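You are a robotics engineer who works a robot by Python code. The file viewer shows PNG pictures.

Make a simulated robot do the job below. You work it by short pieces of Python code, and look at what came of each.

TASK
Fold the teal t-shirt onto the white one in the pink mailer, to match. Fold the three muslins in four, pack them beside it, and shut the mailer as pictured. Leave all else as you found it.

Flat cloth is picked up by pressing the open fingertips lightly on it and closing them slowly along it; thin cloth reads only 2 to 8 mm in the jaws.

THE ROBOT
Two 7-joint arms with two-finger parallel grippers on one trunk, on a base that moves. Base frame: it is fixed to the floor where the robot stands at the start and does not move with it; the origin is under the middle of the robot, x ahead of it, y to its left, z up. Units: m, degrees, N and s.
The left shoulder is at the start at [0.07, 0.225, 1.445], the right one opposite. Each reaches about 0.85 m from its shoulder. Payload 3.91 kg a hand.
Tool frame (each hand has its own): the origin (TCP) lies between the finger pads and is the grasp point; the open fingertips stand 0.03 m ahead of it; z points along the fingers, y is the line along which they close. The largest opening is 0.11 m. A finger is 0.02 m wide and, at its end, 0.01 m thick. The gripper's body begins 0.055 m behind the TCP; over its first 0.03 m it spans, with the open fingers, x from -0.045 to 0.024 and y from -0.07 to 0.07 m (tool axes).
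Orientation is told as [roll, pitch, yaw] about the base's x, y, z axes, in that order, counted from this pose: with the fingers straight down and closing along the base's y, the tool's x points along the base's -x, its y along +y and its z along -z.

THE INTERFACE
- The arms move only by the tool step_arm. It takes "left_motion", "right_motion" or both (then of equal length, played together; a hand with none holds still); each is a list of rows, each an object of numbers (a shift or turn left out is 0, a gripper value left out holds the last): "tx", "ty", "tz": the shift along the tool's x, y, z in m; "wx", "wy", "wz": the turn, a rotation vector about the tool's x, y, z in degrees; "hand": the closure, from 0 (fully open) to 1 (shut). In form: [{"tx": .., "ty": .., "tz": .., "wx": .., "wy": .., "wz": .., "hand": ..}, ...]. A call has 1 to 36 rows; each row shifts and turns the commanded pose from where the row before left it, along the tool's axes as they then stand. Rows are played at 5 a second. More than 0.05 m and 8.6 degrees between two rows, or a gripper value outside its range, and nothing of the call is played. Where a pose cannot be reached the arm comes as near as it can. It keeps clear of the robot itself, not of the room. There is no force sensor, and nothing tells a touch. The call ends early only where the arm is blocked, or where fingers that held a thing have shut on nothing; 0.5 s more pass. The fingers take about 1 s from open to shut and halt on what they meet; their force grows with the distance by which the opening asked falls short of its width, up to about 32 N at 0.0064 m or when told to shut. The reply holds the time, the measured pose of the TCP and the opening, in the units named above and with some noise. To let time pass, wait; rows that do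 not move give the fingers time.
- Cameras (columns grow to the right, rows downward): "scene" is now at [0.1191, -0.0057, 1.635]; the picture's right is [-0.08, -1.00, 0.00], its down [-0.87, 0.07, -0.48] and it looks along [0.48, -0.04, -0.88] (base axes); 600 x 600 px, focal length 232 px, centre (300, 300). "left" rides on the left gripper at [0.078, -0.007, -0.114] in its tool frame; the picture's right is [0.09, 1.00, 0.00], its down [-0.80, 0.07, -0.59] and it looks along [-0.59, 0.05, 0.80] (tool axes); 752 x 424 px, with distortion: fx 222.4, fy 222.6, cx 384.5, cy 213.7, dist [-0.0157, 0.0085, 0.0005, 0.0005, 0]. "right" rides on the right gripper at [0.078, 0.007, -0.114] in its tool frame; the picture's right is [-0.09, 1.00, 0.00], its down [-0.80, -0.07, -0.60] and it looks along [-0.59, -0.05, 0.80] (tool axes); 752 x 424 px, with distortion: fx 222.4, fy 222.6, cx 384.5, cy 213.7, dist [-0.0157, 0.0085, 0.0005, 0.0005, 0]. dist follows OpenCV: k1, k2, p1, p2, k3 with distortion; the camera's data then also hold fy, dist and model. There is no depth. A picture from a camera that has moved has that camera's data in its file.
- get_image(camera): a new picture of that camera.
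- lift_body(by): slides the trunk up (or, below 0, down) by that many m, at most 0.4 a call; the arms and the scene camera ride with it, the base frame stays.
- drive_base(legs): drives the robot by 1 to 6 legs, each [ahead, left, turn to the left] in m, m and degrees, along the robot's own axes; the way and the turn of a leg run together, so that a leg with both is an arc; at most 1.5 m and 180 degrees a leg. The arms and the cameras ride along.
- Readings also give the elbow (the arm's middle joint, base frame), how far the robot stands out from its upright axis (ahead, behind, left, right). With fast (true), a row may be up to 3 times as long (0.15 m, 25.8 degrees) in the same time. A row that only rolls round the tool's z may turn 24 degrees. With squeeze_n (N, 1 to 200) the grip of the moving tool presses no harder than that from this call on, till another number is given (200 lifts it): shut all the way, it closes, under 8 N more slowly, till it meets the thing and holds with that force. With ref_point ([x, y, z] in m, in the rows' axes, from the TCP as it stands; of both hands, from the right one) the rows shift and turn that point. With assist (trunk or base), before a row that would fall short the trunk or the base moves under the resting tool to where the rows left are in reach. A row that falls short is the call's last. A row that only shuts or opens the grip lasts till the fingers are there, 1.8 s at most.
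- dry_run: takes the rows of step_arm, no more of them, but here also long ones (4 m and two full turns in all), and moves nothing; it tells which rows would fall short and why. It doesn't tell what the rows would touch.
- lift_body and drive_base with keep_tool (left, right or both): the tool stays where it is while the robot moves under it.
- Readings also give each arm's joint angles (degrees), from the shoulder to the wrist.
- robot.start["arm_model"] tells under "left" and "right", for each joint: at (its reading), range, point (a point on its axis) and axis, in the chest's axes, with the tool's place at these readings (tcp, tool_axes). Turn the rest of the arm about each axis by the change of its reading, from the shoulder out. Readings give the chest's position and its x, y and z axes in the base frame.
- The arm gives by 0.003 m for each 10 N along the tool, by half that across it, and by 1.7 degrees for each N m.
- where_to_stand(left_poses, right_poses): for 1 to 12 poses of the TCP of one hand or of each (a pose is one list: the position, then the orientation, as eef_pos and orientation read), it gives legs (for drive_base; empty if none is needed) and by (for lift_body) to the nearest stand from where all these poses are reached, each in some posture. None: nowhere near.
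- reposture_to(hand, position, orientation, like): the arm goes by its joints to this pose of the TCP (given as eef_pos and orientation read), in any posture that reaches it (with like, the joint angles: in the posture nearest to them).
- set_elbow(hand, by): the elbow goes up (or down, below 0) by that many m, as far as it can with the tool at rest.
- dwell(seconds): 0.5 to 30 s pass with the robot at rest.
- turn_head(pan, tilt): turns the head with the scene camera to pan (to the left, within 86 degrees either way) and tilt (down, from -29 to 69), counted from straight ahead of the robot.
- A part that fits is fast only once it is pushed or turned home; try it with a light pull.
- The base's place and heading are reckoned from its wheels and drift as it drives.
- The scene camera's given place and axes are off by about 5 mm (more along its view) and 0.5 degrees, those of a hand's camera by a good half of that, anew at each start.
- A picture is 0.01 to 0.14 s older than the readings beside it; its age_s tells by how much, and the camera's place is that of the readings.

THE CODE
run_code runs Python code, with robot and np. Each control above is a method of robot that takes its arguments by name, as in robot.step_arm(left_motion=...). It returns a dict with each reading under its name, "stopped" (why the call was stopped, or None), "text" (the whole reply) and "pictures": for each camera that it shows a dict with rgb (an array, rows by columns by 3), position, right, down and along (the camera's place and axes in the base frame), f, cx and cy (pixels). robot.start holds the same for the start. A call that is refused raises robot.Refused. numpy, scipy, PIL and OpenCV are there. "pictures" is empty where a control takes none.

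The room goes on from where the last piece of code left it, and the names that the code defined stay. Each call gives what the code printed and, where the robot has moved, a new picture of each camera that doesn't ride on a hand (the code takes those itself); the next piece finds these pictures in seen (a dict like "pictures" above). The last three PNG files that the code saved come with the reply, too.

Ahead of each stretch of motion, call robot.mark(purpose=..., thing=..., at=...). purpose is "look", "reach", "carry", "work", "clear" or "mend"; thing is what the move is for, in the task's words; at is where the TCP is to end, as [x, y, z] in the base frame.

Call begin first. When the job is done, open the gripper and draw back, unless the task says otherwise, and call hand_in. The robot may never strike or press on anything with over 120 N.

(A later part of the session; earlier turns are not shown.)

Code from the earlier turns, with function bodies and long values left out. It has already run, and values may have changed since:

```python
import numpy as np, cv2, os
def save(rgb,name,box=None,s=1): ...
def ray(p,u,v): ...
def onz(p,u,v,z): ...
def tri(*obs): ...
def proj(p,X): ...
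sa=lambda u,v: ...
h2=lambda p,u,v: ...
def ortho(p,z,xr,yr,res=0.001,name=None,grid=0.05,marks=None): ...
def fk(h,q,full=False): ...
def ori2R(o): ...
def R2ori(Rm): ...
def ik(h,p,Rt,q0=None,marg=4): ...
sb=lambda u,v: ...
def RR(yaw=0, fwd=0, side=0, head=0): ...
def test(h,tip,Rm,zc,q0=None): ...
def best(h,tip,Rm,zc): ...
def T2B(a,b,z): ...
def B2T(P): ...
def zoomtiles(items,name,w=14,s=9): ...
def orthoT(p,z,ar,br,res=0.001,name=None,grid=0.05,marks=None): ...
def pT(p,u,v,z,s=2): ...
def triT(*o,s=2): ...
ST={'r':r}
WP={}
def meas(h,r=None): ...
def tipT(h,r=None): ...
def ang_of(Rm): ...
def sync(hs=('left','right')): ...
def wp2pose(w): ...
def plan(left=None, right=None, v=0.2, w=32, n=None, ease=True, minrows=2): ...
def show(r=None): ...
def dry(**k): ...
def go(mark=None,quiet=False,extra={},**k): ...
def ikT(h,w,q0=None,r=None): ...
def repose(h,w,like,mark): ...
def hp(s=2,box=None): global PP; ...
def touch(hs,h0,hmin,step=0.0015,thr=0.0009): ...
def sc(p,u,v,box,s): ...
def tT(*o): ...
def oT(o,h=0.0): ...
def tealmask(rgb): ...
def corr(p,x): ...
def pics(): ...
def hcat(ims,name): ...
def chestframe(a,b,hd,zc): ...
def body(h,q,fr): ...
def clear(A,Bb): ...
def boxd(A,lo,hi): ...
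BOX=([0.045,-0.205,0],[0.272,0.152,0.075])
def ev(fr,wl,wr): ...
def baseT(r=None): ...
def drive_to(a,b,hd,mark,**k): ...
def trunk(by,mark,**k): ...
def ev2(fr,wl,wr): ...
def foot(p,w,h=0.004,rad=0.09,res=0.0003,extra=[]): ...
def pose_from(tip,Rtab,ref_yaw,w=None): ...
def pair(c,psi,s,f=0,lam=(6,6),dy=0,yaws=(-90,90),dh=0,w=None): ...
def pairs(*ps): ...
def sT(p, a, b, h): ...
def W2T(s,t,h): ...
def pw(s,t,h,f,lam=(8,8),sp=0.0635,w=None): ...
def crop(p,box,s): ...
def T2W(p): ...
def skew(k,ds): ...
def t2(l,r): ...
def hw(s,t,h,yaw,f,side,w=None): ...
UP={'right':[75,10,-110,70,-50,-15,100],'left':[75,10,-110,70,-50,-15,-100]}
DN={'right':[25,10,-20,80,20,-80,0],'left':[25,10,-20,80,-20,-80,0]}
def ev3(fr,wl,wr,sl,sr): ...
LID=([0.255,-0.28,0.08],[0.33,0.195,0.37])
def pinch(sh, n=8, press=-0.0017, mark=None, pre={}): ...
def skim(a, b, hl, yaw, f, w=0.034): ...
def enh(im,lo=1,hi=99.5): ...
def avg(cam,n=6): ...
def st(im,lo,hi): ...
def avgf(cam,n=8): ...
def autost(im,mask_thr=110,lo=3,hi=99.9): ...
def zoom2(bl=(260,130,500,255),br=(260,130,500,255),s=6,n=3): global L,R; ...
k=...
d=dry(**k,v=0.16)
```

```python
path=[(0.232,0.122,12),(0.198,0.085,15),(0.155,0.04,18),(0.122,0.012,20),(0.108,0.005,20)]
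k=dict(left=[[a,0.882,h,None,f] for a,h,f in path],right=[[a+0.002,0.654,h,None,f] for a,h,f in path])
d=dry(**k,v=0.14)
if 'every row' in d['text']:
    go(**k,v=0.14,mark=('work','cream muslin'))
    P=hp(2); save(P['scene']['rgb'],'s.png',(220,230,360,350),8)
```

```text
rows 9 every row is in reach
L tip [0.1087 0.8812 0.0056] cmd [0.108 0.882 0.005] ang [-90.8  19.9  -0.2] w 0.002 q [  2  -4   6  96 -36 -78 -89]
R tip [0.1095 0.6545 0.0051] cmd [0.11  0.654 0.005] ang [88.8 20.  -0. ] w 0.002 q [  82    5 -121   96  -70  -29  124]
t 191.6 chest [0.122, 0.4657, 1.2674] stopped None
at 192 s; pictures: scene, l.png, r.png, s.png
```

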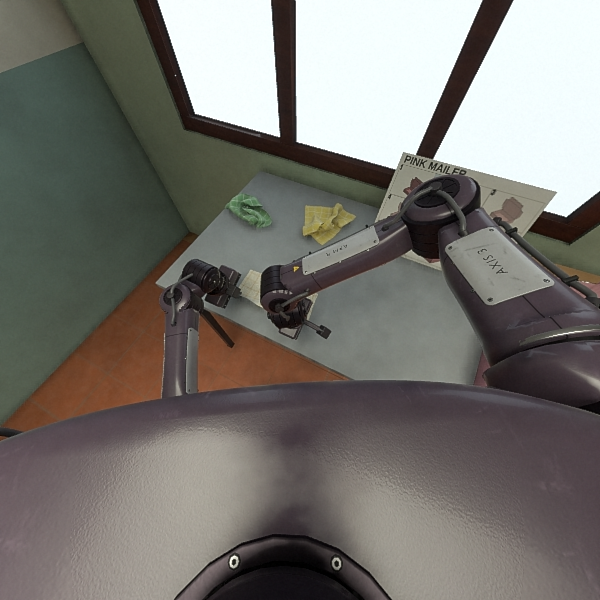

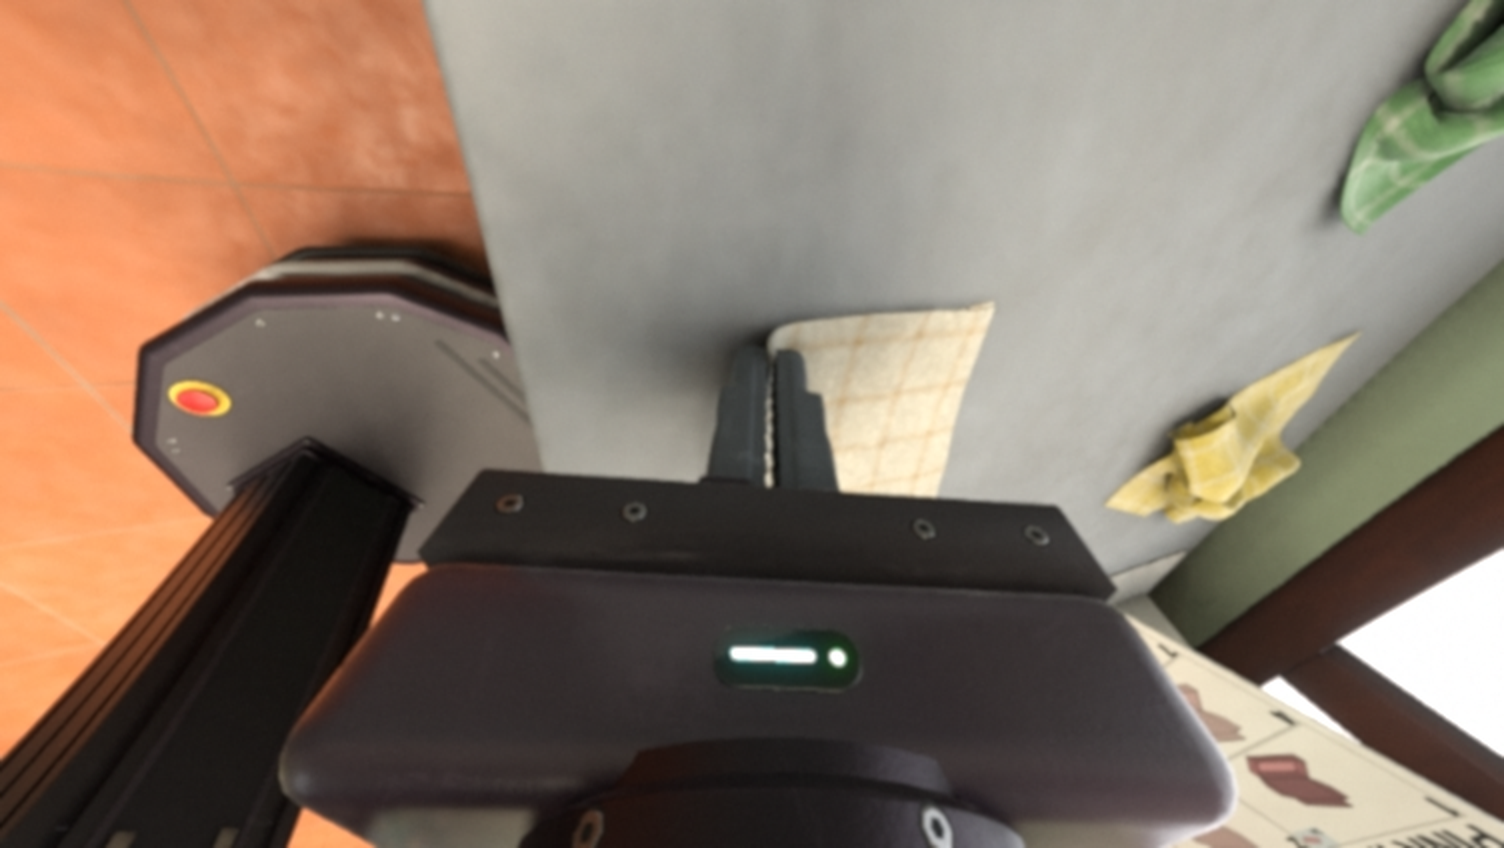

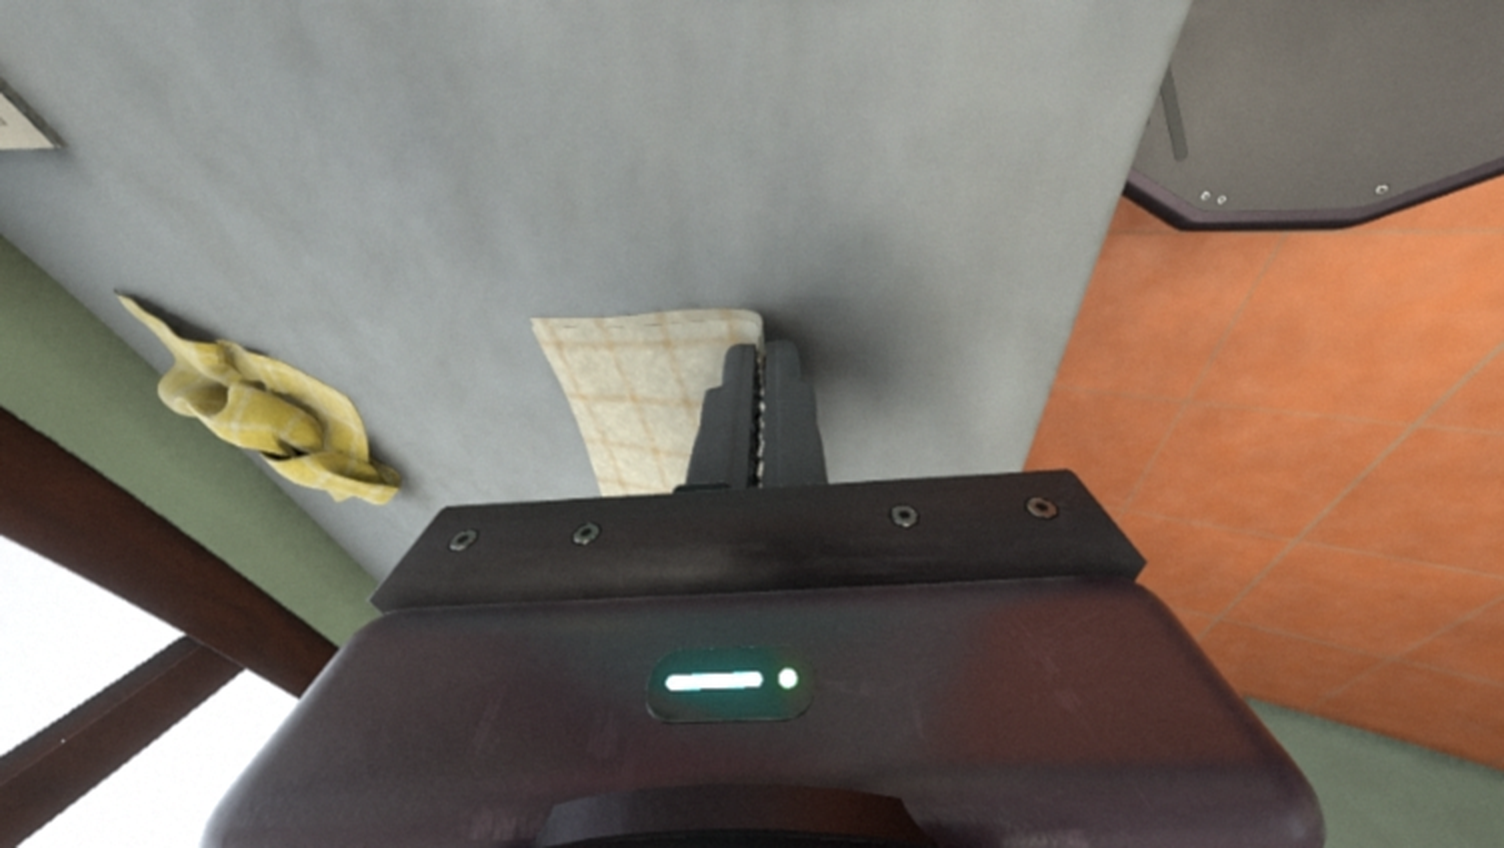

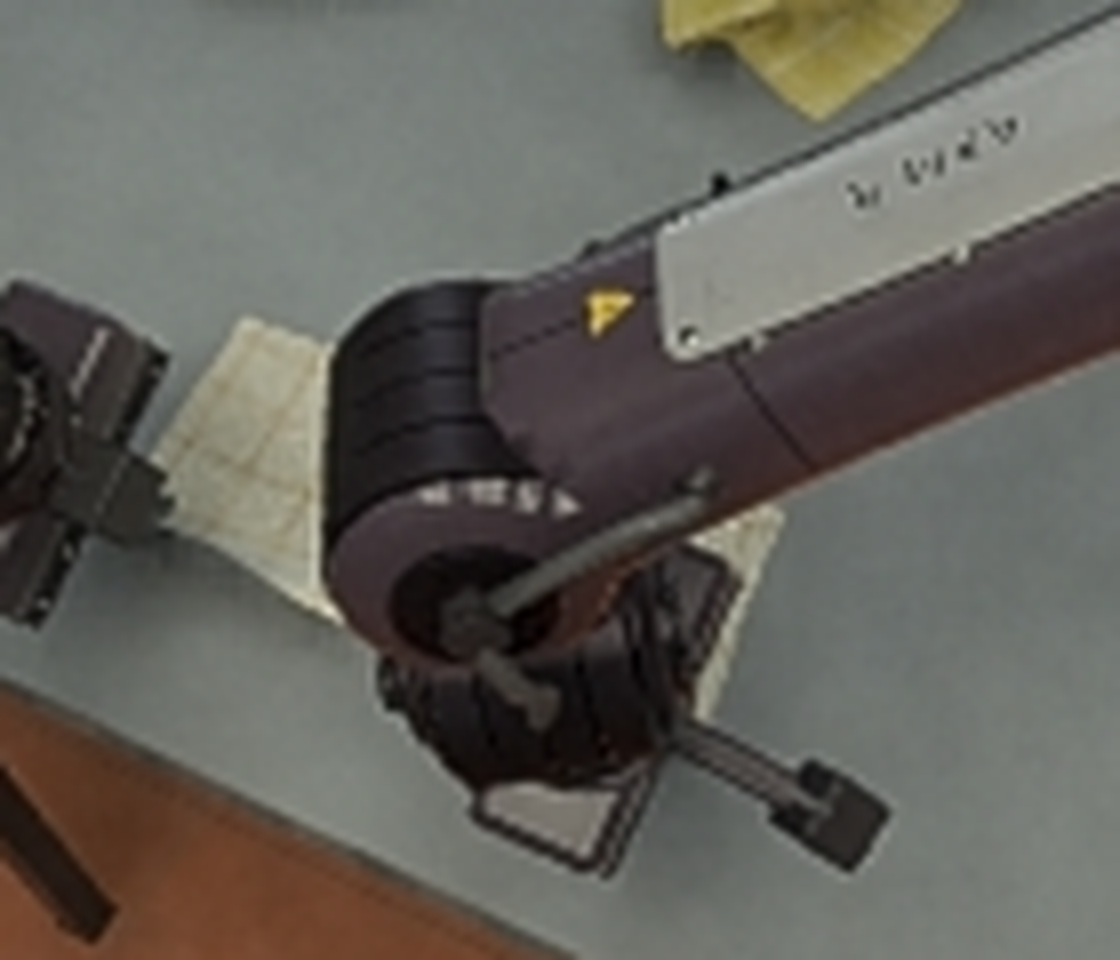

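```python
L=P['left'];R=P['right']
print('R far',oT(h2(R,532,320),0.001),oT(h2(R,598,490),0.001),'R side',oT(h2(R,750,310),0.002),oT(h2(R,640,322),0.002))
print('L far',oT(h2(L,993,303),0.001),oT(h2(L,938,490),0.001),'L side',oT(h2(L,790,323),0.002),oT(h2(L,900,312),0.002))
print(UP,DN,LID,BOX)
```

```text
R far [0.2223 0.6435 0.001 ] [0.2304 0.7505 0.001 ] R side [0.1153 0.635  0.002 ] [0.1634 0.6415 0.002 ]
L far [0.2101 0.8976 0.001 ] [0.2234 0.7834 0.001 ] L side [0.1164 0.896  0.002 ] [0.1627 0.8971 0.002 ]
{'right': [75, 10, -110, 70, -50, -15, 100], 'left': [75, 10, -110, 70, -50, -15, -100]} {'right': [25, 10, -20, 80, 20, -80, 0], 'left': [25, 10, -20, 80, -20, -80, 0]} ([0.255, -0.28, 0.08], [0.33, 0.195, 0.37]) ([0.045, -0.205, 0], [0.272, 0.152, 0.075])
at 192 s; pictures: none, as the robot has not moved
```

```python
fr=ST['r']
qL=np.array(fr['left joint angles'] if 'left joint angles' in fr else [2,-4,6,96,-36,-78,-89],float); qR=np.array([82,5,-121,96,-70,-29,124.])
print([k for k in fr.keys()])
for lam in [(8,8),(12,6),(14,8),(10,10)]:
    wl,wr=pair((0.170,0.7685,0),180,0.046,0,lam,w=0.04)
    print(lam,np.round(wl,3),np.round(wr,3),ev3(fr,wl,wr,qL,qR))
wl,wr=pair((0.170,0.7685,0.04),180,0.047,0,(12,8),w=0.04)
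k=dict(left=[[0.098,0.882,0.012,None,18,None,0.024],[0.097,0.875,0.04,-80,15,None,0.036],[0.105,0.83,0.065,-40,13,None,0.04],wl],
       right=[[0.100,0.654,0.012,None,18,None,0.024],[0.108,0.656,0.04,98,15,None,0.036],[0.185,0.69,0.065,140,3,None,0.04],wr])
d=dry(**k,v=0.2,w=40)
o=plan(**k,v=0.2,w=40); sl,sr=qL,qR
for a_,b_ in zip(o['left'][1],o['right'][1]):
    e=ev3(fr,a_,b_,sl,sr); sl,sr=e[3],e[4]; print(e)
```

```text
['stopped', 'text', 'clock', 'left_eef_pos', 'left_orientation', 'left_gripper_width', 'left_joint angles', 'left_elbow', 'right_eef_pos', 'right_orientation', 'right_gripper_width', 'right_joint angles', 'right_elbow', "left joints allow a turn about the tool's z of", "right joints allow a turn about the tool's z of", 'trunk travel left (down, up)', 'robot x, y, heading', 'stands out', 'chest position', 'chest axes', 'head pan, tilt', 'pictures']
(8, 8) [0.124 0.768 0.    0.    8.    0.    0.04 ] [ 2.16e-01  7.68e-01  0.00e+00  1.80e+02 -8.00e+00  0.00e+00  4.00e-02] (0, 0, 0.02, [5, -3, -25, 92, 14, -90, -18], [80, -14, -136, 33, -55, 36, -1])
(12, 6) [ 0.124  0.768  0.     0.    12.     0.     0.04 ] [ 2.16e-01  7.68e-01  0.00e+00  1.80e+02 -6.00e+00  0.00e+00  4.00e-02] (0, 0, 0.03, [2, -3, -24, 95, 17, -86, -22], [81, -13, -136, 37, -53, 33, 1])
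(14, 8) [ 0.124  0.768  0.     0.    14.     0.     0.04 ] [ 2.16e-01  7.68e-01  0.00e+00  1.80e+02 -8.00e+00  0.00e+00  4.00e-02] (0, 0, 0.042, [1, -4, -23, 96, 18, -84, -24], [80, -14, -136, 33, -55, 36, -1])
(10, 10) [ 0.124  0.768  0.     0.    10.     0.     0.04 ] [ 2.16e-01  7.68e-01  0.00e+00  1.80e+02 -1.00e+01  0.00e+00  4.00e-02] (0, 0, 0.029, [4, -3, -24, 93, 16, -88, -20], [79, -15, -139, 29, -54, 42, -1])
rows 14 every row is in reach
(0, 0, 0.107, [2, -6, 7, 97, -37, -84, -90], [83, 6, -119, 98, -71, -26, 124])
(0, 0, 0.102, [3, -8, 7, 100, -33, -90, -85], [86, 8, -118, 100, -71, -22, 116])
(0, 0, 0.094, [3, -9, 5, 101, -30, -92, -80], [88, 10, -118, 100, -69, -19, 107])
(0, 0, 0.086, [3, -9, 3, 103, -27, -93, -74], [90, 11, -118, 99, -67, -15, 97])
(0, 0, 0.079, [3, -9, 1, 104, -24, -94, -68], [92, 12, -119, 96, -65, -10, 86])
(0, 0, 0.073, [2, -8, -1, 104, -21, -95, -62], [93, 12, -120, 93, -63, -5, 75])
(0, 0, 0.068, [2, -8, -4, 105, -18, -96, -56], [95, 12, -121, 89, -61, 0, 64])
(0, 0, 0.063, [2, -7, -6, 105, -14, -96, -49], [95, 10, -122, 85, -60, 5, 54])
(0, 0, 0.058, [2, -6, -9, 105, -11, -96, -43], [95, 9, -124, 80, -59, 9, 45])
(0, 0, 0.053, [2, -5, -12, 105, -7, -96, -36], [95, 6, -125, 75, -57, 14, 36])
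(0, 0, 0.049, [2, -4, -15, 104, -3, -95, -29], [94, 2, -128, 68, -56, 20, 27])
(0, 0, 0.045, [2, -3, -18, 103, 1, -94, -23], [93, -2, -131, 60, -54, 27, 19])
(0, 0, 0.041, [3, -2, -22, 101, 5, -93, -16], [89, -7, -130, 49, -57, 31, 6])
(0, 0, 0.037, [3, -2, -23, 100, 7, -92, -13], [87, -10, -133, 43, -55, 36, 2])
at 192 s; pictures: scene
```

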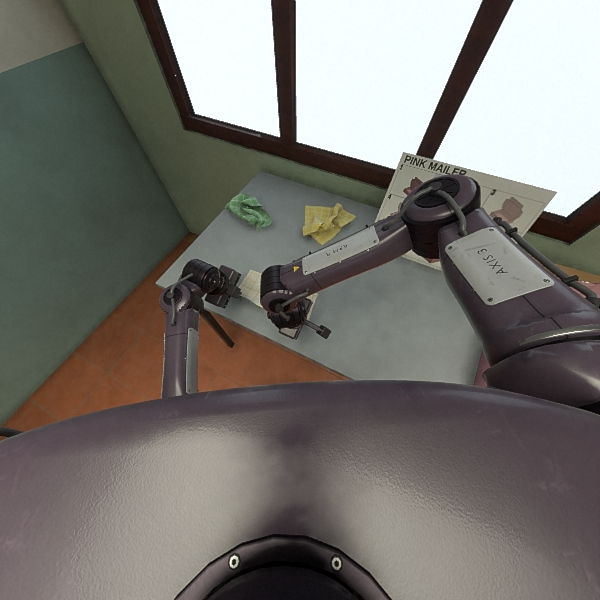

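```python
go(left=[0.100,0.882,0.009,None,19,None,0.026],right=[0.102,0.654,0.009,None,19,None,0.026],n=2,mark=('clear','cream muslin'),quiet=True)
wl,wr=pair((0.170,0.7685,0.035),180,0.047,0,(11,8),w=0.04)
k=dict(left=[[0.095,0.877,0.04,-80,15,None,0.036],[0.105,0.83,0.06,-40,13,None,0.04],wl],
       right=[[0.104,0.656,0.04,98,15,None,0.036],[0.185,0.69,0.06,140,3,None,0.04],wr])
d=dry(**k,v=0.2,w=40)
if 'every row' in d['text']:
    go(**k,v=0.2,w=40,mark=('reach','cream muslin'))
    P=hp(2)
```

```text
rows 14 every row is in reach
L tip [0.123  0.7681 0.0354] cmd [0.123  0.7685 0.035 ] ang [ 0.6 10.9 -0.1] w 0.0402 q [  3  -2 -23 100   7 -93 -12]
R tip [0.2171 0.77   0.0344] cmd [0.217  0.7685 0.035 ] ang [-179.9   -8.1   -0. ] w 0.039 q [  85  -10 -130   40  -59   34   -2]
t 195.8 chest [0.1223, 0.4661, 1.2685] stopped None
at 196 s; pictures: scene, l.png, r.png
```

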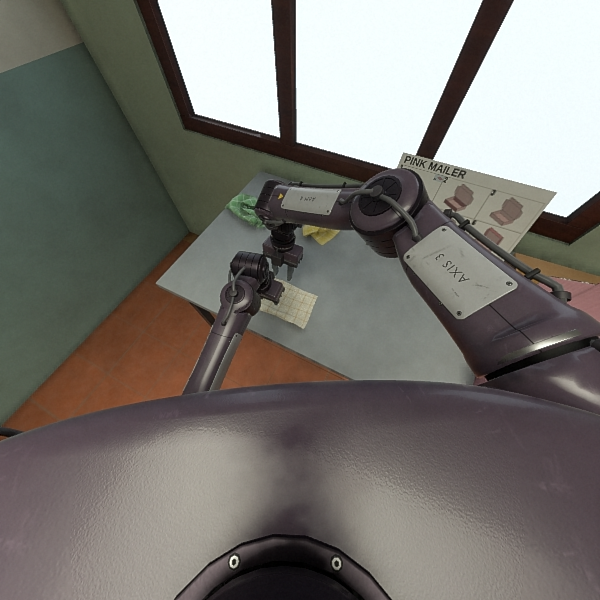

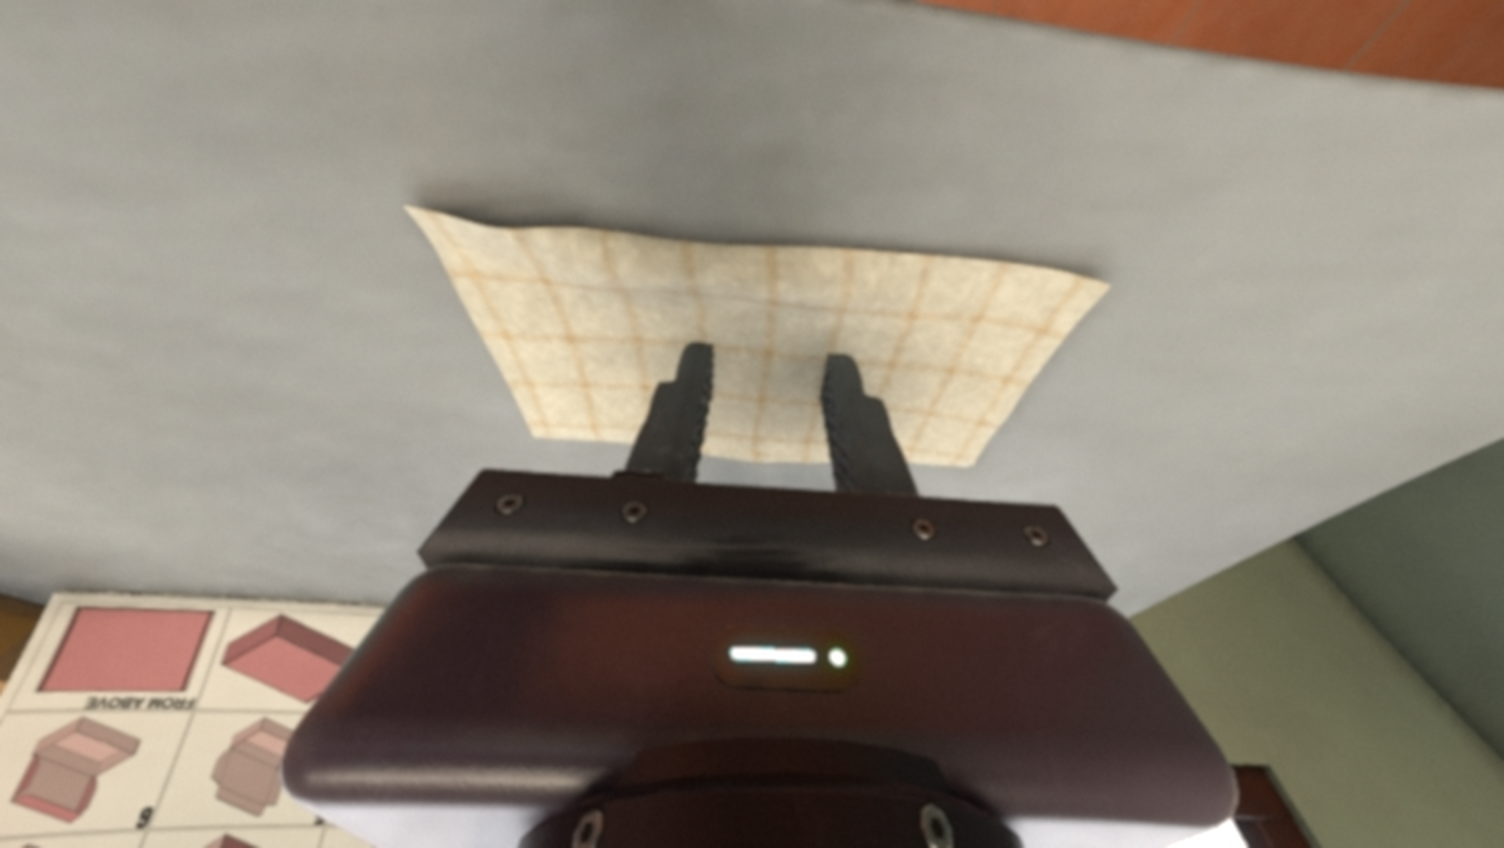

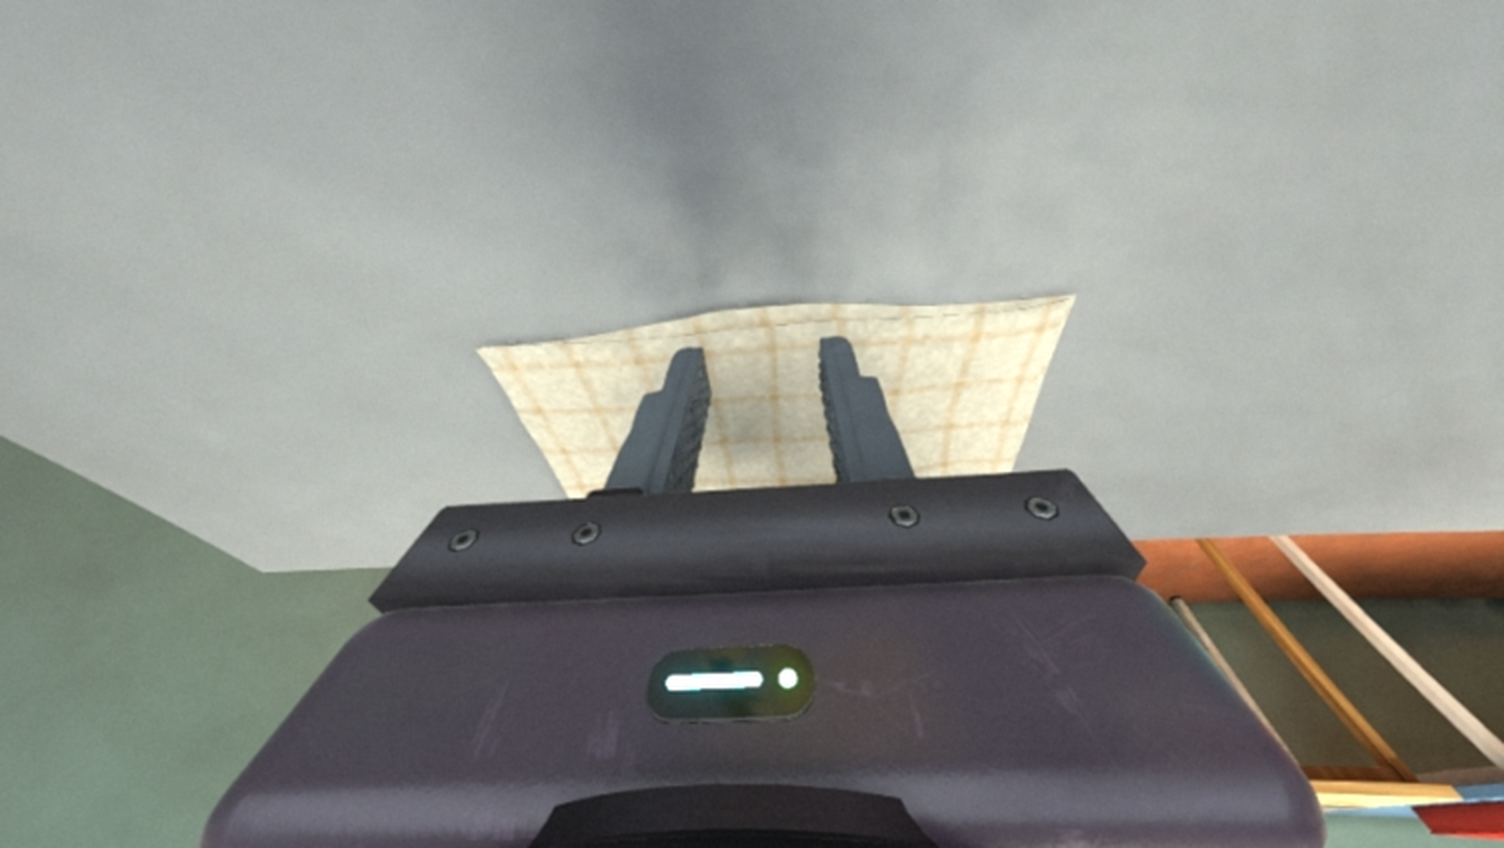

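```python
L=P['left'];R=P['right']
print('fold',oT(h2(L,773,246),0.004),'line',oT(h2(L,772,300),0.003),oT(h2(L,768,352),0.002),'corners',oT(h2(L,405,207),0.008),oT(h2(L,1110,286),0.005),oT(h2(L,533,436),0.001),oT(h2(L,972,466),0.001))
print('far bottom',oT(h2(R,767,307),0.0),'top',oT(h2(R,768,324),0.002),'line',oT(h2(R,775,397),0.002),'corners',oT(h2(R,477,348),0.001),oT(h2(R,1076,294),0.001))
```

```text
fold [0.0924 0.7661 0.004 ] line [0.1151 0.768  0.003 ] [0.142  0.7689 0.002 ] corners [0.0899 0.6403 0.008 ] [0.0936 0.8956 0.005 ] [0.215  0.6444 0.001 ] [0.2114 0.8945 0.001 ]
far bottom [0.2216 0.7705 0.    ] top [0.2148 0.7707 0.002 ] line [0.1743 0.7709 0.002 ] corners [0.2144 0.8992 0.001 ] [0.2166 0.6449 0.001 ]
at 196 s; pictures: none, as the robot has not moved
```

```python
k=dict(left=[[0.110,0.767,0.012,0,12],[0.109,0.767,-0.0012]],right=[[0.202,0.771,0.012],[0.200,0.771,-0.0015]])
d=dry(**k,v=0.07)
if 'every row' in d['text']:
    go(**k,v=0.07,mark=('reach','cream muslin'))
    print('give',{h:round(tipT(h)[2]-WP[h][2],4) for h in ('left','right')})
    if min(tipT(h)[2]-WP[h][2] for h in ('left','right'))>0.0012:
        go(left=[None]*6+[0.0],right=[None]*6+[0.0],n=4,ease=False)
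    P=hp(2)
```

```text
rows 4 every row is in reach
L tip [0.1095 0.7665 0.0014] cmd [ 0.109   0.767  -0.0012] ang [ 0.4 12.1 -0.1] w 0.0402 q [ -1  -2 -22  98   6 -86 -13]
R tip [2.006e-01 7.724e-01 5.000e-04] cmd [ 0.2     0.771  -0.0015] ang [ 1.799e+02 -8.000e+00  1.000e-01] w 0.039 q [  80  -13 -132   37  -56   32   -1]
t 197.1 chest [0.1213, 0.4652, 1.2687] stopped None
give {'left': np.float64(0.0026), 'right': np.float64(0.002)}
L tip [0.1105 0.7658 0.0015] cmd [ 0.109   0.767  -0.0012] ang [ 0.3 12.2 -0. ] w 0.0043 q [ -1  -2 -23  98   6 -86 -13]
R tip [1.998e-01 7.720e-01 5.000e-04] cmd [ 0.2     0.771  -0.0015] ang [ 1.8e+02 -7.9e+00  1.0e-01] w 0.0035 q [  80  -12 -131   37  -56   31   -1]
t 199.7 chest [0.1214, 0.4651, 1.2685] stopped None
at 200 s; pictures: scene, l.png, r.png
```

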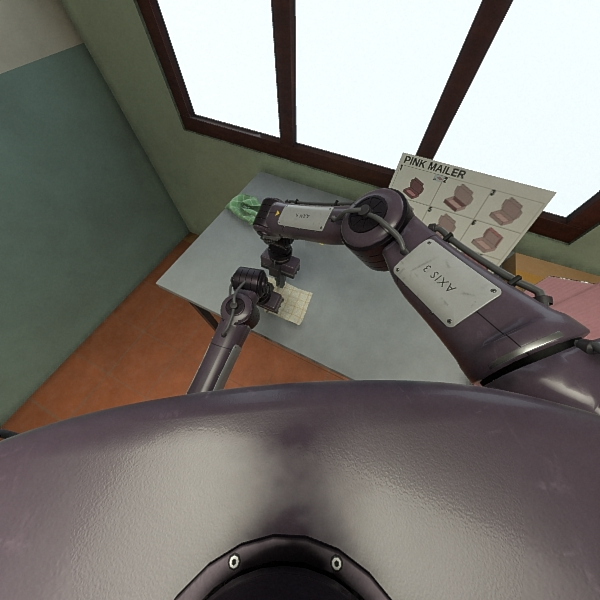

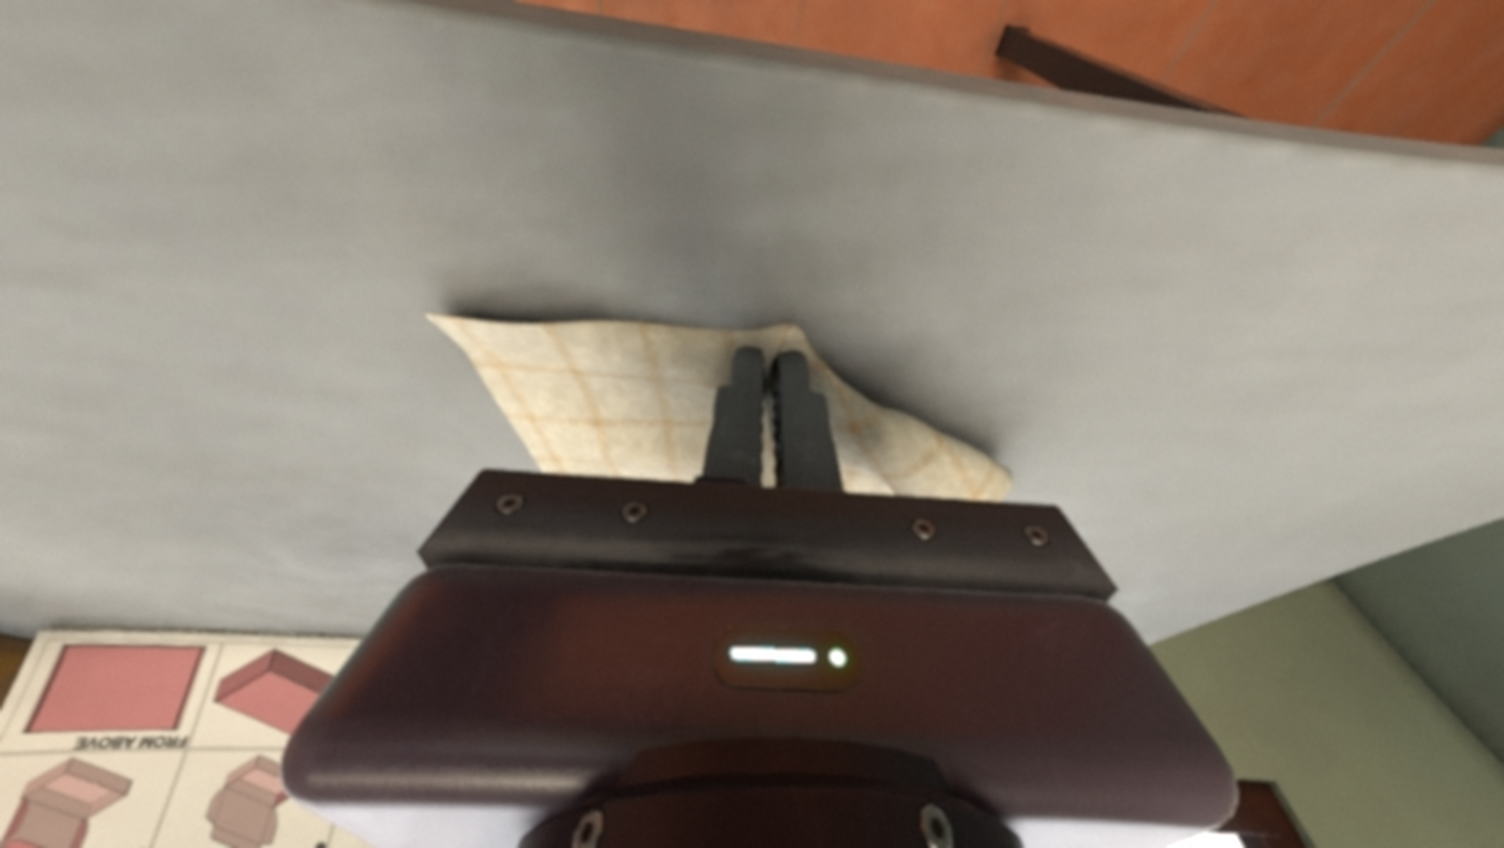

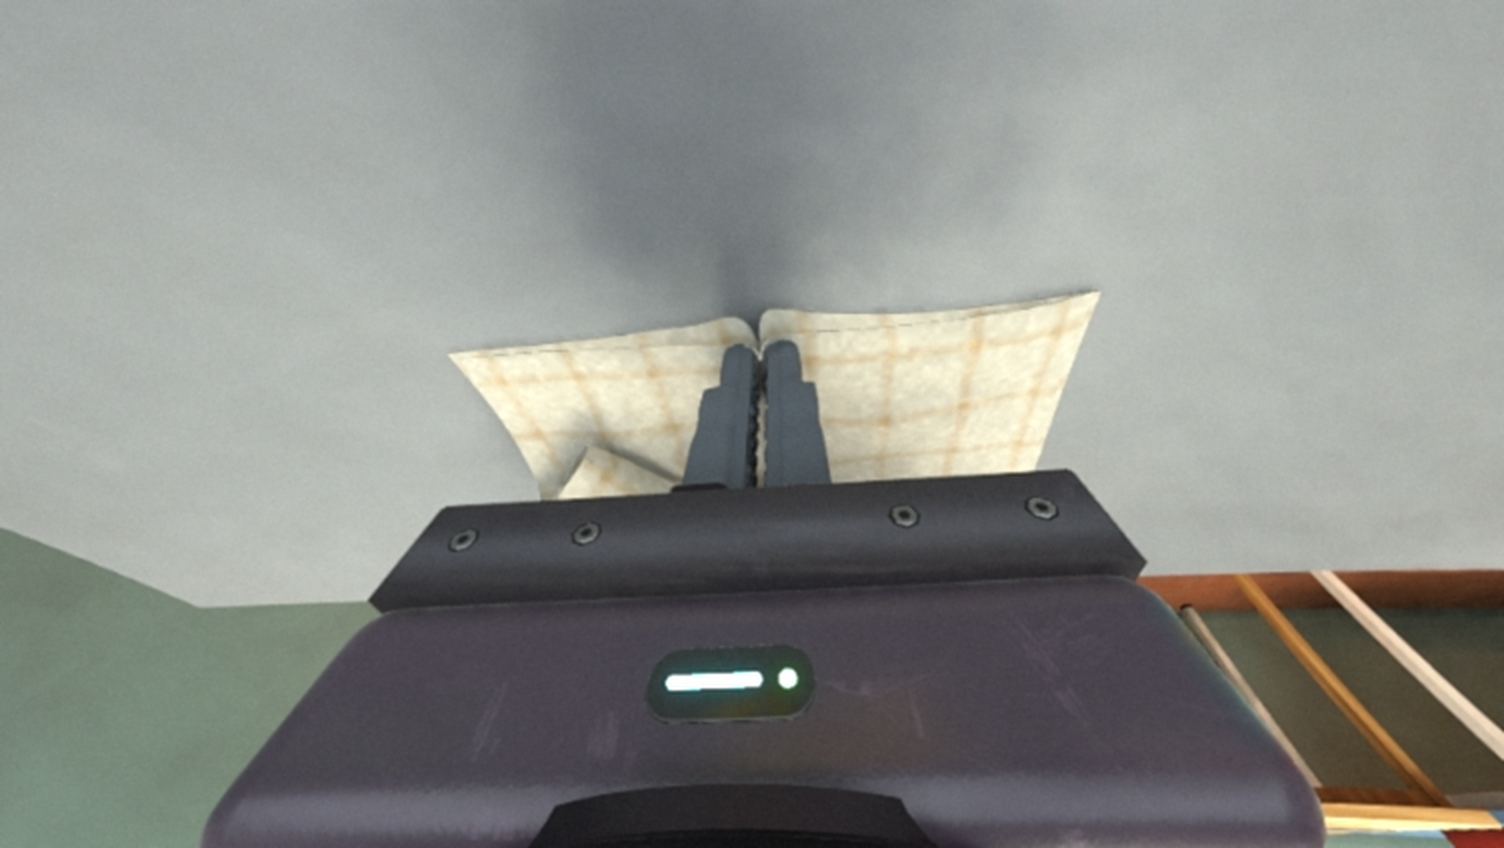

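```python
def J(h): return np.array(ST['r'][h+'_joint angles'],float)
qL,qR=J('left'),J('right')
lay=[(0.16,0.22,28),(0.165,0.13,27),(0.10,0.07,17),(0.02,0.008,2)]
for (a,b,hd) in [(-0.28,-0.05,-7),(-0.30,-0.07,-7),(-0.30,0.0,-12),(-0.33,-0.07,-7)]:
  for zc in (1.27,1.33,1.39):
    fr=chestframe(a,b,hd,zc); sl=np.array([10,-5,5,95,-30,-85,-80.]); sr=np.array([85,10,-118,95,-70,-15,110.]); out=[]
    for s,h,f in lay:
        wl,wr=pw(s,-0.16,h,f,(12,8),0.0455)
        e=ev3(fr,wl,wr,sl,sr); sl,sr=e[3],e[4]
        dl=min(boxd(body('left',np.array(sl,float),fr),*LID),boxd(body('right',np.array(sr,float),fr),*LID))
        out.append((e[0],e[1],e[2],round(float(dl),3),e[3][3],e[3][5],e[4][3],e[4][6]))
    print(a,b,hd,zc,out)
print(robot.start['arm_model']['left'])
```

```text
-0.28 -0.05 -7 1.27 [(0, 0, 0.045, -0.017, 114, -99, 111, 72), (0, 0, 0.045, -0.023, 107, -85, 104, 64), (0, 0, 0.045, 0.021, 108, -87, 105, 67), (0, 0, 0.045, 0.072, 105, -93, 103, 68)]
-0.28 -0.05 -7 1.33 [(0, 0, 0.045, -0.018, 111, -89, 108, 68), (0, 0, 0.045, -0.023, 101, -75, 99, 59), (0, 0, 0.045, 0.024, 100, -77, 98, 61), (0, 0, 0.045, 0.064, 96, -83, 94, 62)]
-0.28 -0.05 -7 1.39 [(0, 0, 0.045, -0.018, 106, -79, 104, 66), (0, 0, 0.045, -0.021, 93, -66, 92, 57), (0, 0, 0.045, 0.022, 91, -68, 90, 59), (0, 0, 0.045, 0.066, 85, -73, 83, 60)]
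-0.3 -0.07 -7 1.27 [(0, 0, 0.045, -0.015, 113, -99, 105, 71), (0, 0, 0.045, -0.022, 105, -85, 99, 63), (0, 0, 0.045, 0.019, 106, -88, 100, 66), (0, 0, 0.045, 0.072, 104, -94, 97, 67)]
-0.3 -0.07 -7 1.33 [(0, 0, 0.045, -0.018, 109, -89, 102, 67), (0, 0, 0.045, -0.022, 99, -75, 93, 58), (0, 0, 0.045, 0.02, 99, -78, 93, 61), (0, 0, 0.045, 0.073, 94, -84, 88, 62)]
-0.3 -0.07 -7 1.39 [(0, 0, 0.045, -0.02, 104, -79, 98, 67), (0, 0, 0.045, -0.024, 91, -65, 86, 59), (0, 0, 0.045, 0.023, 89, -68, 85, 61), (0, 0, 0.045, 0.069, 83, -74, 78, 61)]
-0.3 0.0 -12 1.27 [(0, 0, 0.045, -0.016, 110, -98, 104, 60), (0, 0, 0.045, -0.022, 102, -84, 97, 53), (0, 0, 0.045, 0.022, 103, -86, 99, 56), (0, 0, 0.045, 0.071, 101, -92, 96, 58)]
-0.3 0.0 -12 1.33 [(0, 0, 0.045, -0.019, 106, -88, 101, 57), (0, 0, 0.045, -0.024, 96, -75, 92, 49), (0, 0, 0.045, 0.016, 96, -77, 92, 51), (0, 0, 0.045, 0.07, 91, -82, 88, 53)]
-0.3 0.0 -12 1.39 [(0, 0, 0.045, -0.021, 101, -79, 97, 56), (0, 0, 0.045, -0.025, 88, -65, 85, 49), (0, 0, 0.045, 0.02, 86, -67, 84, 51), (0, 0, 0.045, 0.072, 80, -72, 77, 53)]
-0.33 -0.07 -7 1.27 [(0, 0, 0.045, -0.019, 107, -97, 98, 67), (0, 0, 0.045, -0.022, 99, -84, 92, 60), (0, 0, 0.045, 0.02, 101, -87, 93, 63), (0, 0, 0.045, 0.069, 99, -94, 91, 65)]
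-0.33 -0.07 -7 1.33 [(0, 0, 0.045, -0.016, 103, -88, 96, 64), (0, 0, 0.045, -0.025, 93, -74, 86, 57), (0, 0, 0.045, 0.019, 93, -77, 87, 59), (0, 0, 0.045, 0.074, 89, -84, 82, 60)]
-0.33 -0.07 -7 1.39 [(0, 0, 0.045, -0.016, 98, -78, 92, 63), (0, 0, 0.045, -0.025, 85, -65, 79, 57), (0, 0, 0.045, 0.018, 83, -68, 78, 58), (0, 0, 0.045, 0.066, 78, -74, 71, 59)]
{'at': [10.49, -8.13, 16.4, 89.48, -55.51, -102.86, 40.1], 'range': [[-66.0, 170.0], [-23.0, 147.0], [-147.0, 147.0], [2.0, 144.0], [-84.0, 84.0], [-115.0, 115.0], [-172.0, 172.0]], 'point': [[0.068, 0.155, 0.0001], [0.068, 0.225, 0.0001], [0.0843, 0.2123, -0.0875], [0.1415, 0.1882, -0.2891], [0.4162, 0.2646, -0.2722], [0.4723, 0.2177, -0.2553], [0.4724, 0.2176, -0.3103]], 'axis': [[0.0, -1.0, 0.0], [0.983, 0.0, 0.1834], [-0.1816, 0.1415, 0.9731], [0.2527, -0.9497, 0.1852], [-0.1729, 0.144, 0.9744], [-0.6415, -0.7671, -0.0004], [-0.0022, 0.0013, 1.0]], 'slides': [False, False, False, False, False, False, False], 'tcp': [0.4727, 0.2175, -0.4453], 'tool_axes': [[-1.0, -0.0034, -0.0022], [-0.0034, 1.0, -0.0013], [0.0022, -0.0013, -1.0]]}
at 200 s; pictures: none, as the robot has not moved
```

```python
ps=[pair((0.1545,0.769,0.05),180,0.046,0,(12,8)),pair((0.15,0.762,0.125),174,0.047,3,(12,8)),pair((0.135,0.73,0.185),148,0.047,12,(11,9)),pair((0.125,0.70,0.22),119,0.047,20,(10,10))]
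k=pairs(*ps)
d=dry(**k,v=0.18,w=38)
o=plan(**k,v=0.18,w=38); sl,sr=J('left'),J('right'); mn=1
for a_,b_ in zip(o['left'][1],o['right'][1]):
    e=ev3(ST['r'],a_,b_,sl,sr); sl,sr=e[3],e[4]; mn=min(mn,e[2])
print(mn,e)
if 'every row' in d['text']:
    go(**k,v=0.18,w=38,mark=('work','cream muslin'))
    P=hp(2); save(P['scene']['rgb'],'s.png',(230,230,370,350),8)
```

```text
rows 13 every row is in reach
0.041 (0, 0, 0.048, [6, -3, -26, 126, 0, -111, -65], [100, 37, -99, 123, -71, -13, 83])
L tip [0.102  0.7414 0.2208] cmd [0.1022 0.7411 0.22  ] ang [-62.6  22.2   0.5] w 0.002 q [ 106   33 -104  123  -68  -12   88]
R tip [0.1471 0.6613 0.2211] cmd [0.1478 0.6589 0.22  ] ang [118.7  12.9  18.9] w 0.0031 q [101  37 -99 124 -71 -14  84]
t 204.9 chest [0.1227, 0.4657, 1.2679] stopped None
at 205 s; pictures: scene, l.png, r.png, s.png
```

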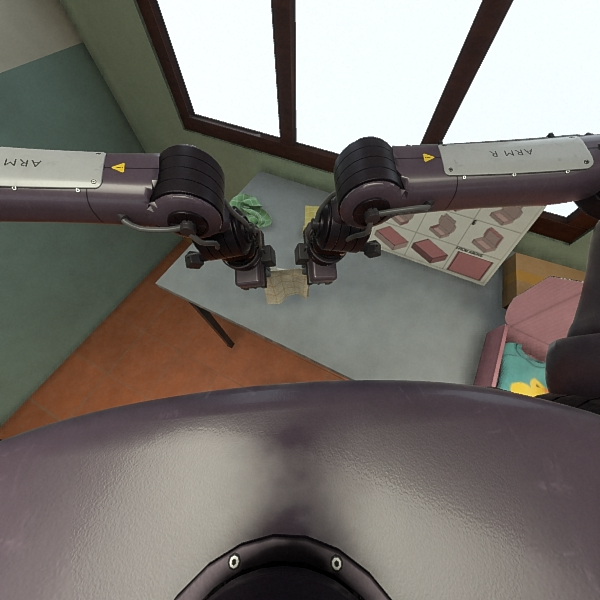

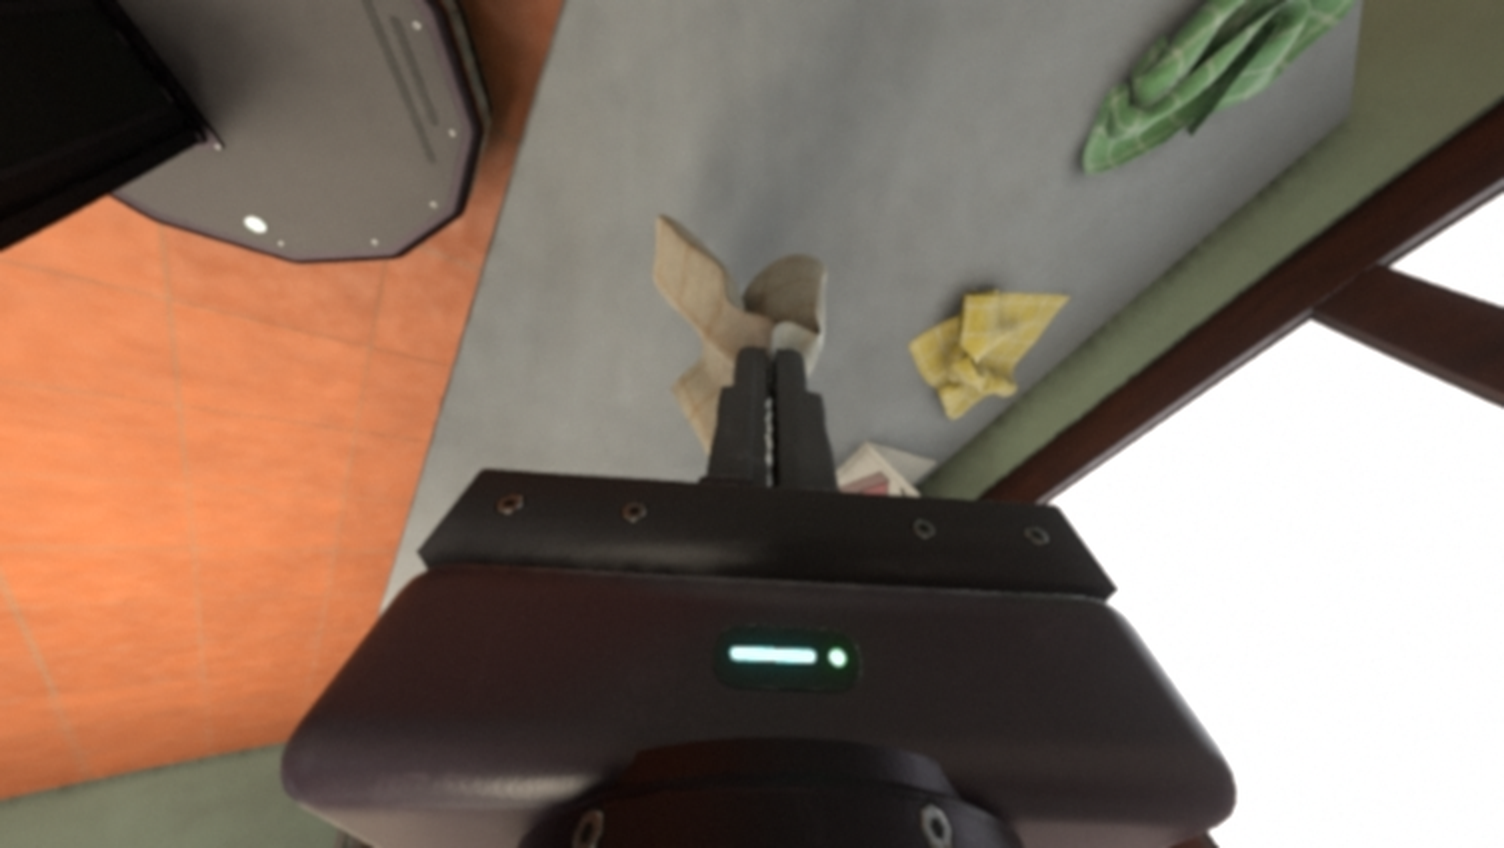

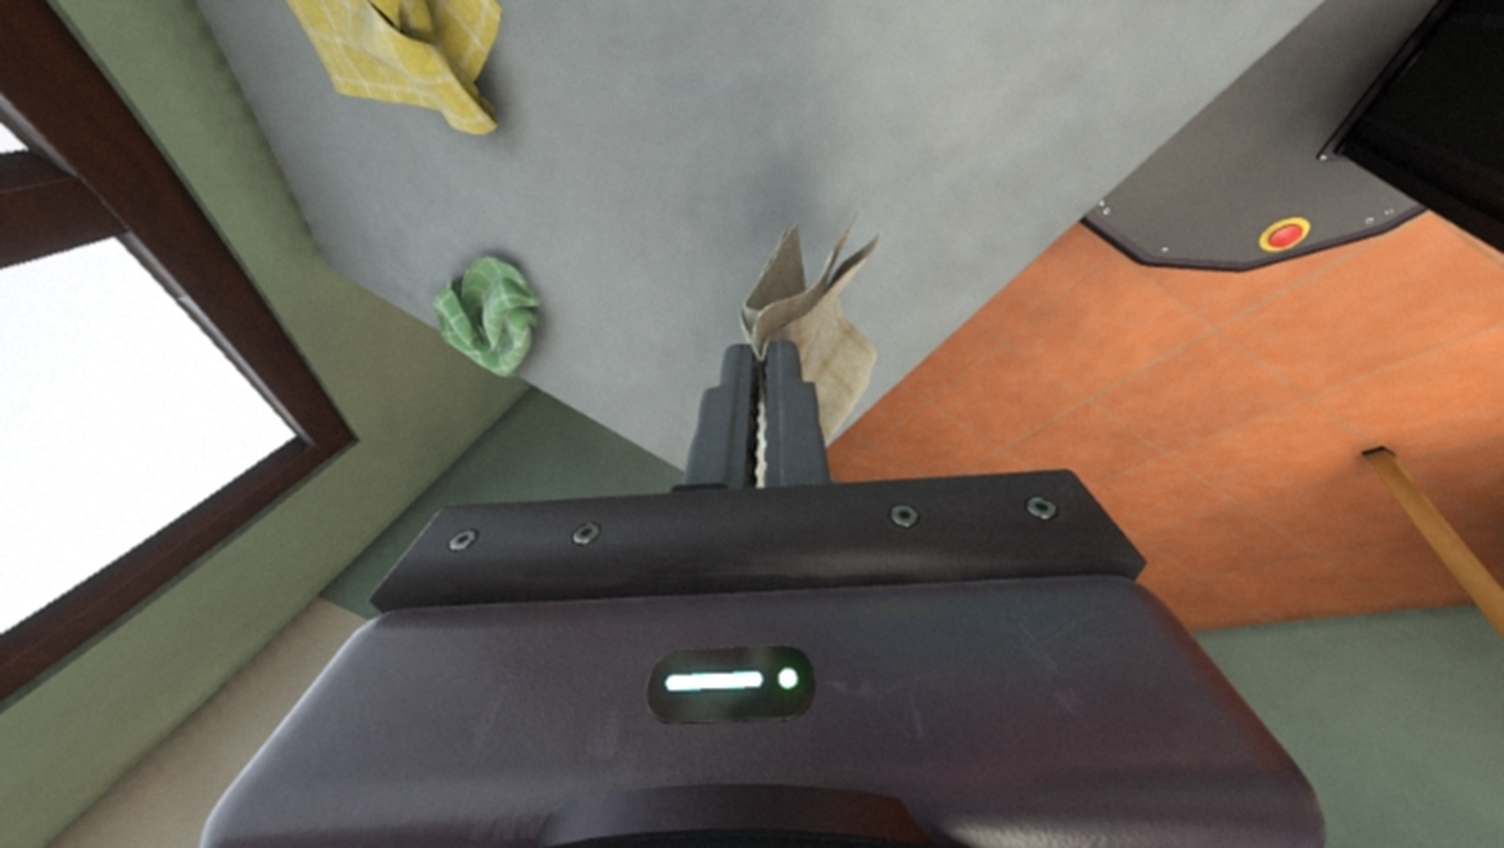

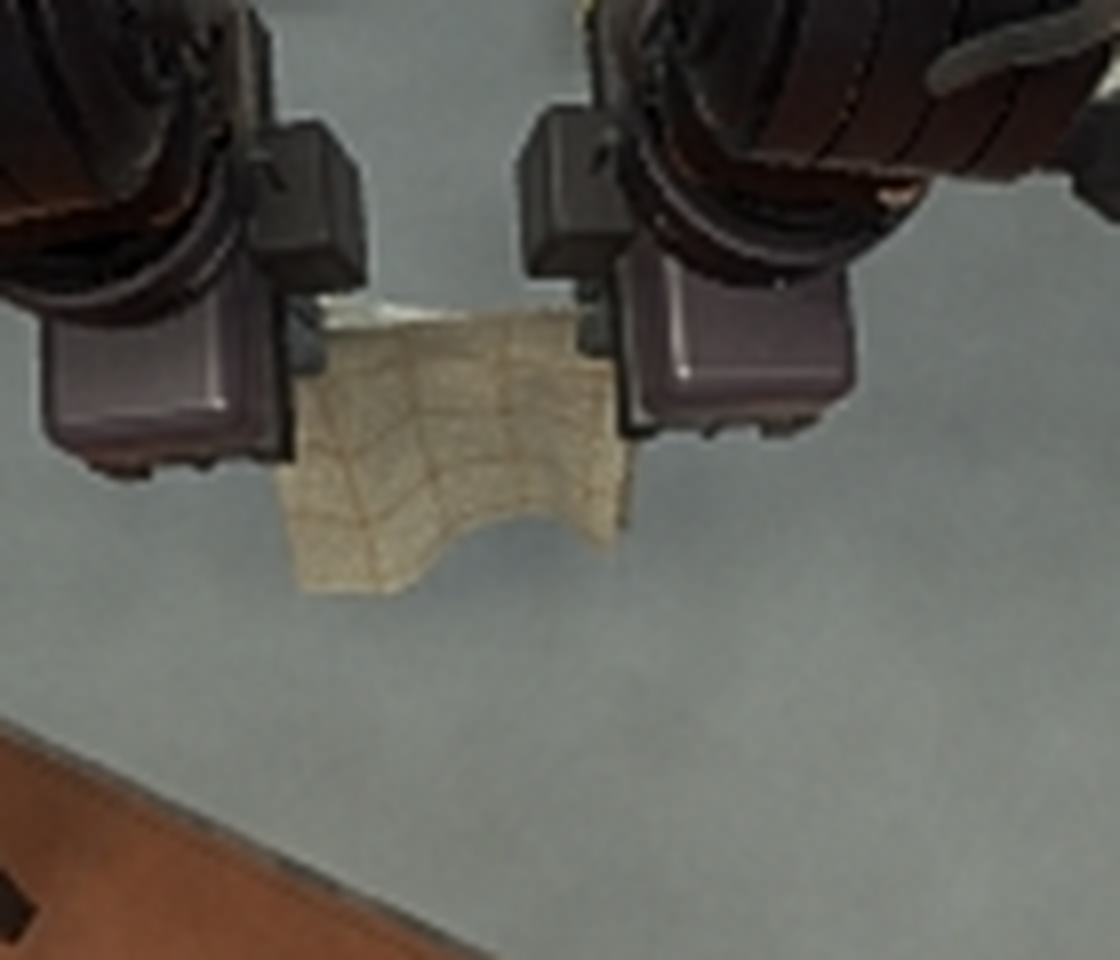

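```python
zoom2((310,90,440,240),(340,90,470,240),8,4)
show()
```

```text
L tip [0.102  0.7414 0.2208] cmd [0.1022 0.7411 0.22  ] ang [-62.6  22.2   0.5] w 0.002 q [ 106   33 -104  123  -68  -12   88]
R tip [0.1471 0.6613 0.2211] cmd [0.1478 0.6589 0.22  ] ang [118.7  12.9  18.9] w 0.0031 q [101  37 -99 124 -71 -14  84]
t 204.9 chest [0.1227, 0.4657, 1.2679] stopped None
at 206 s; pictures: l.png, r.png
```

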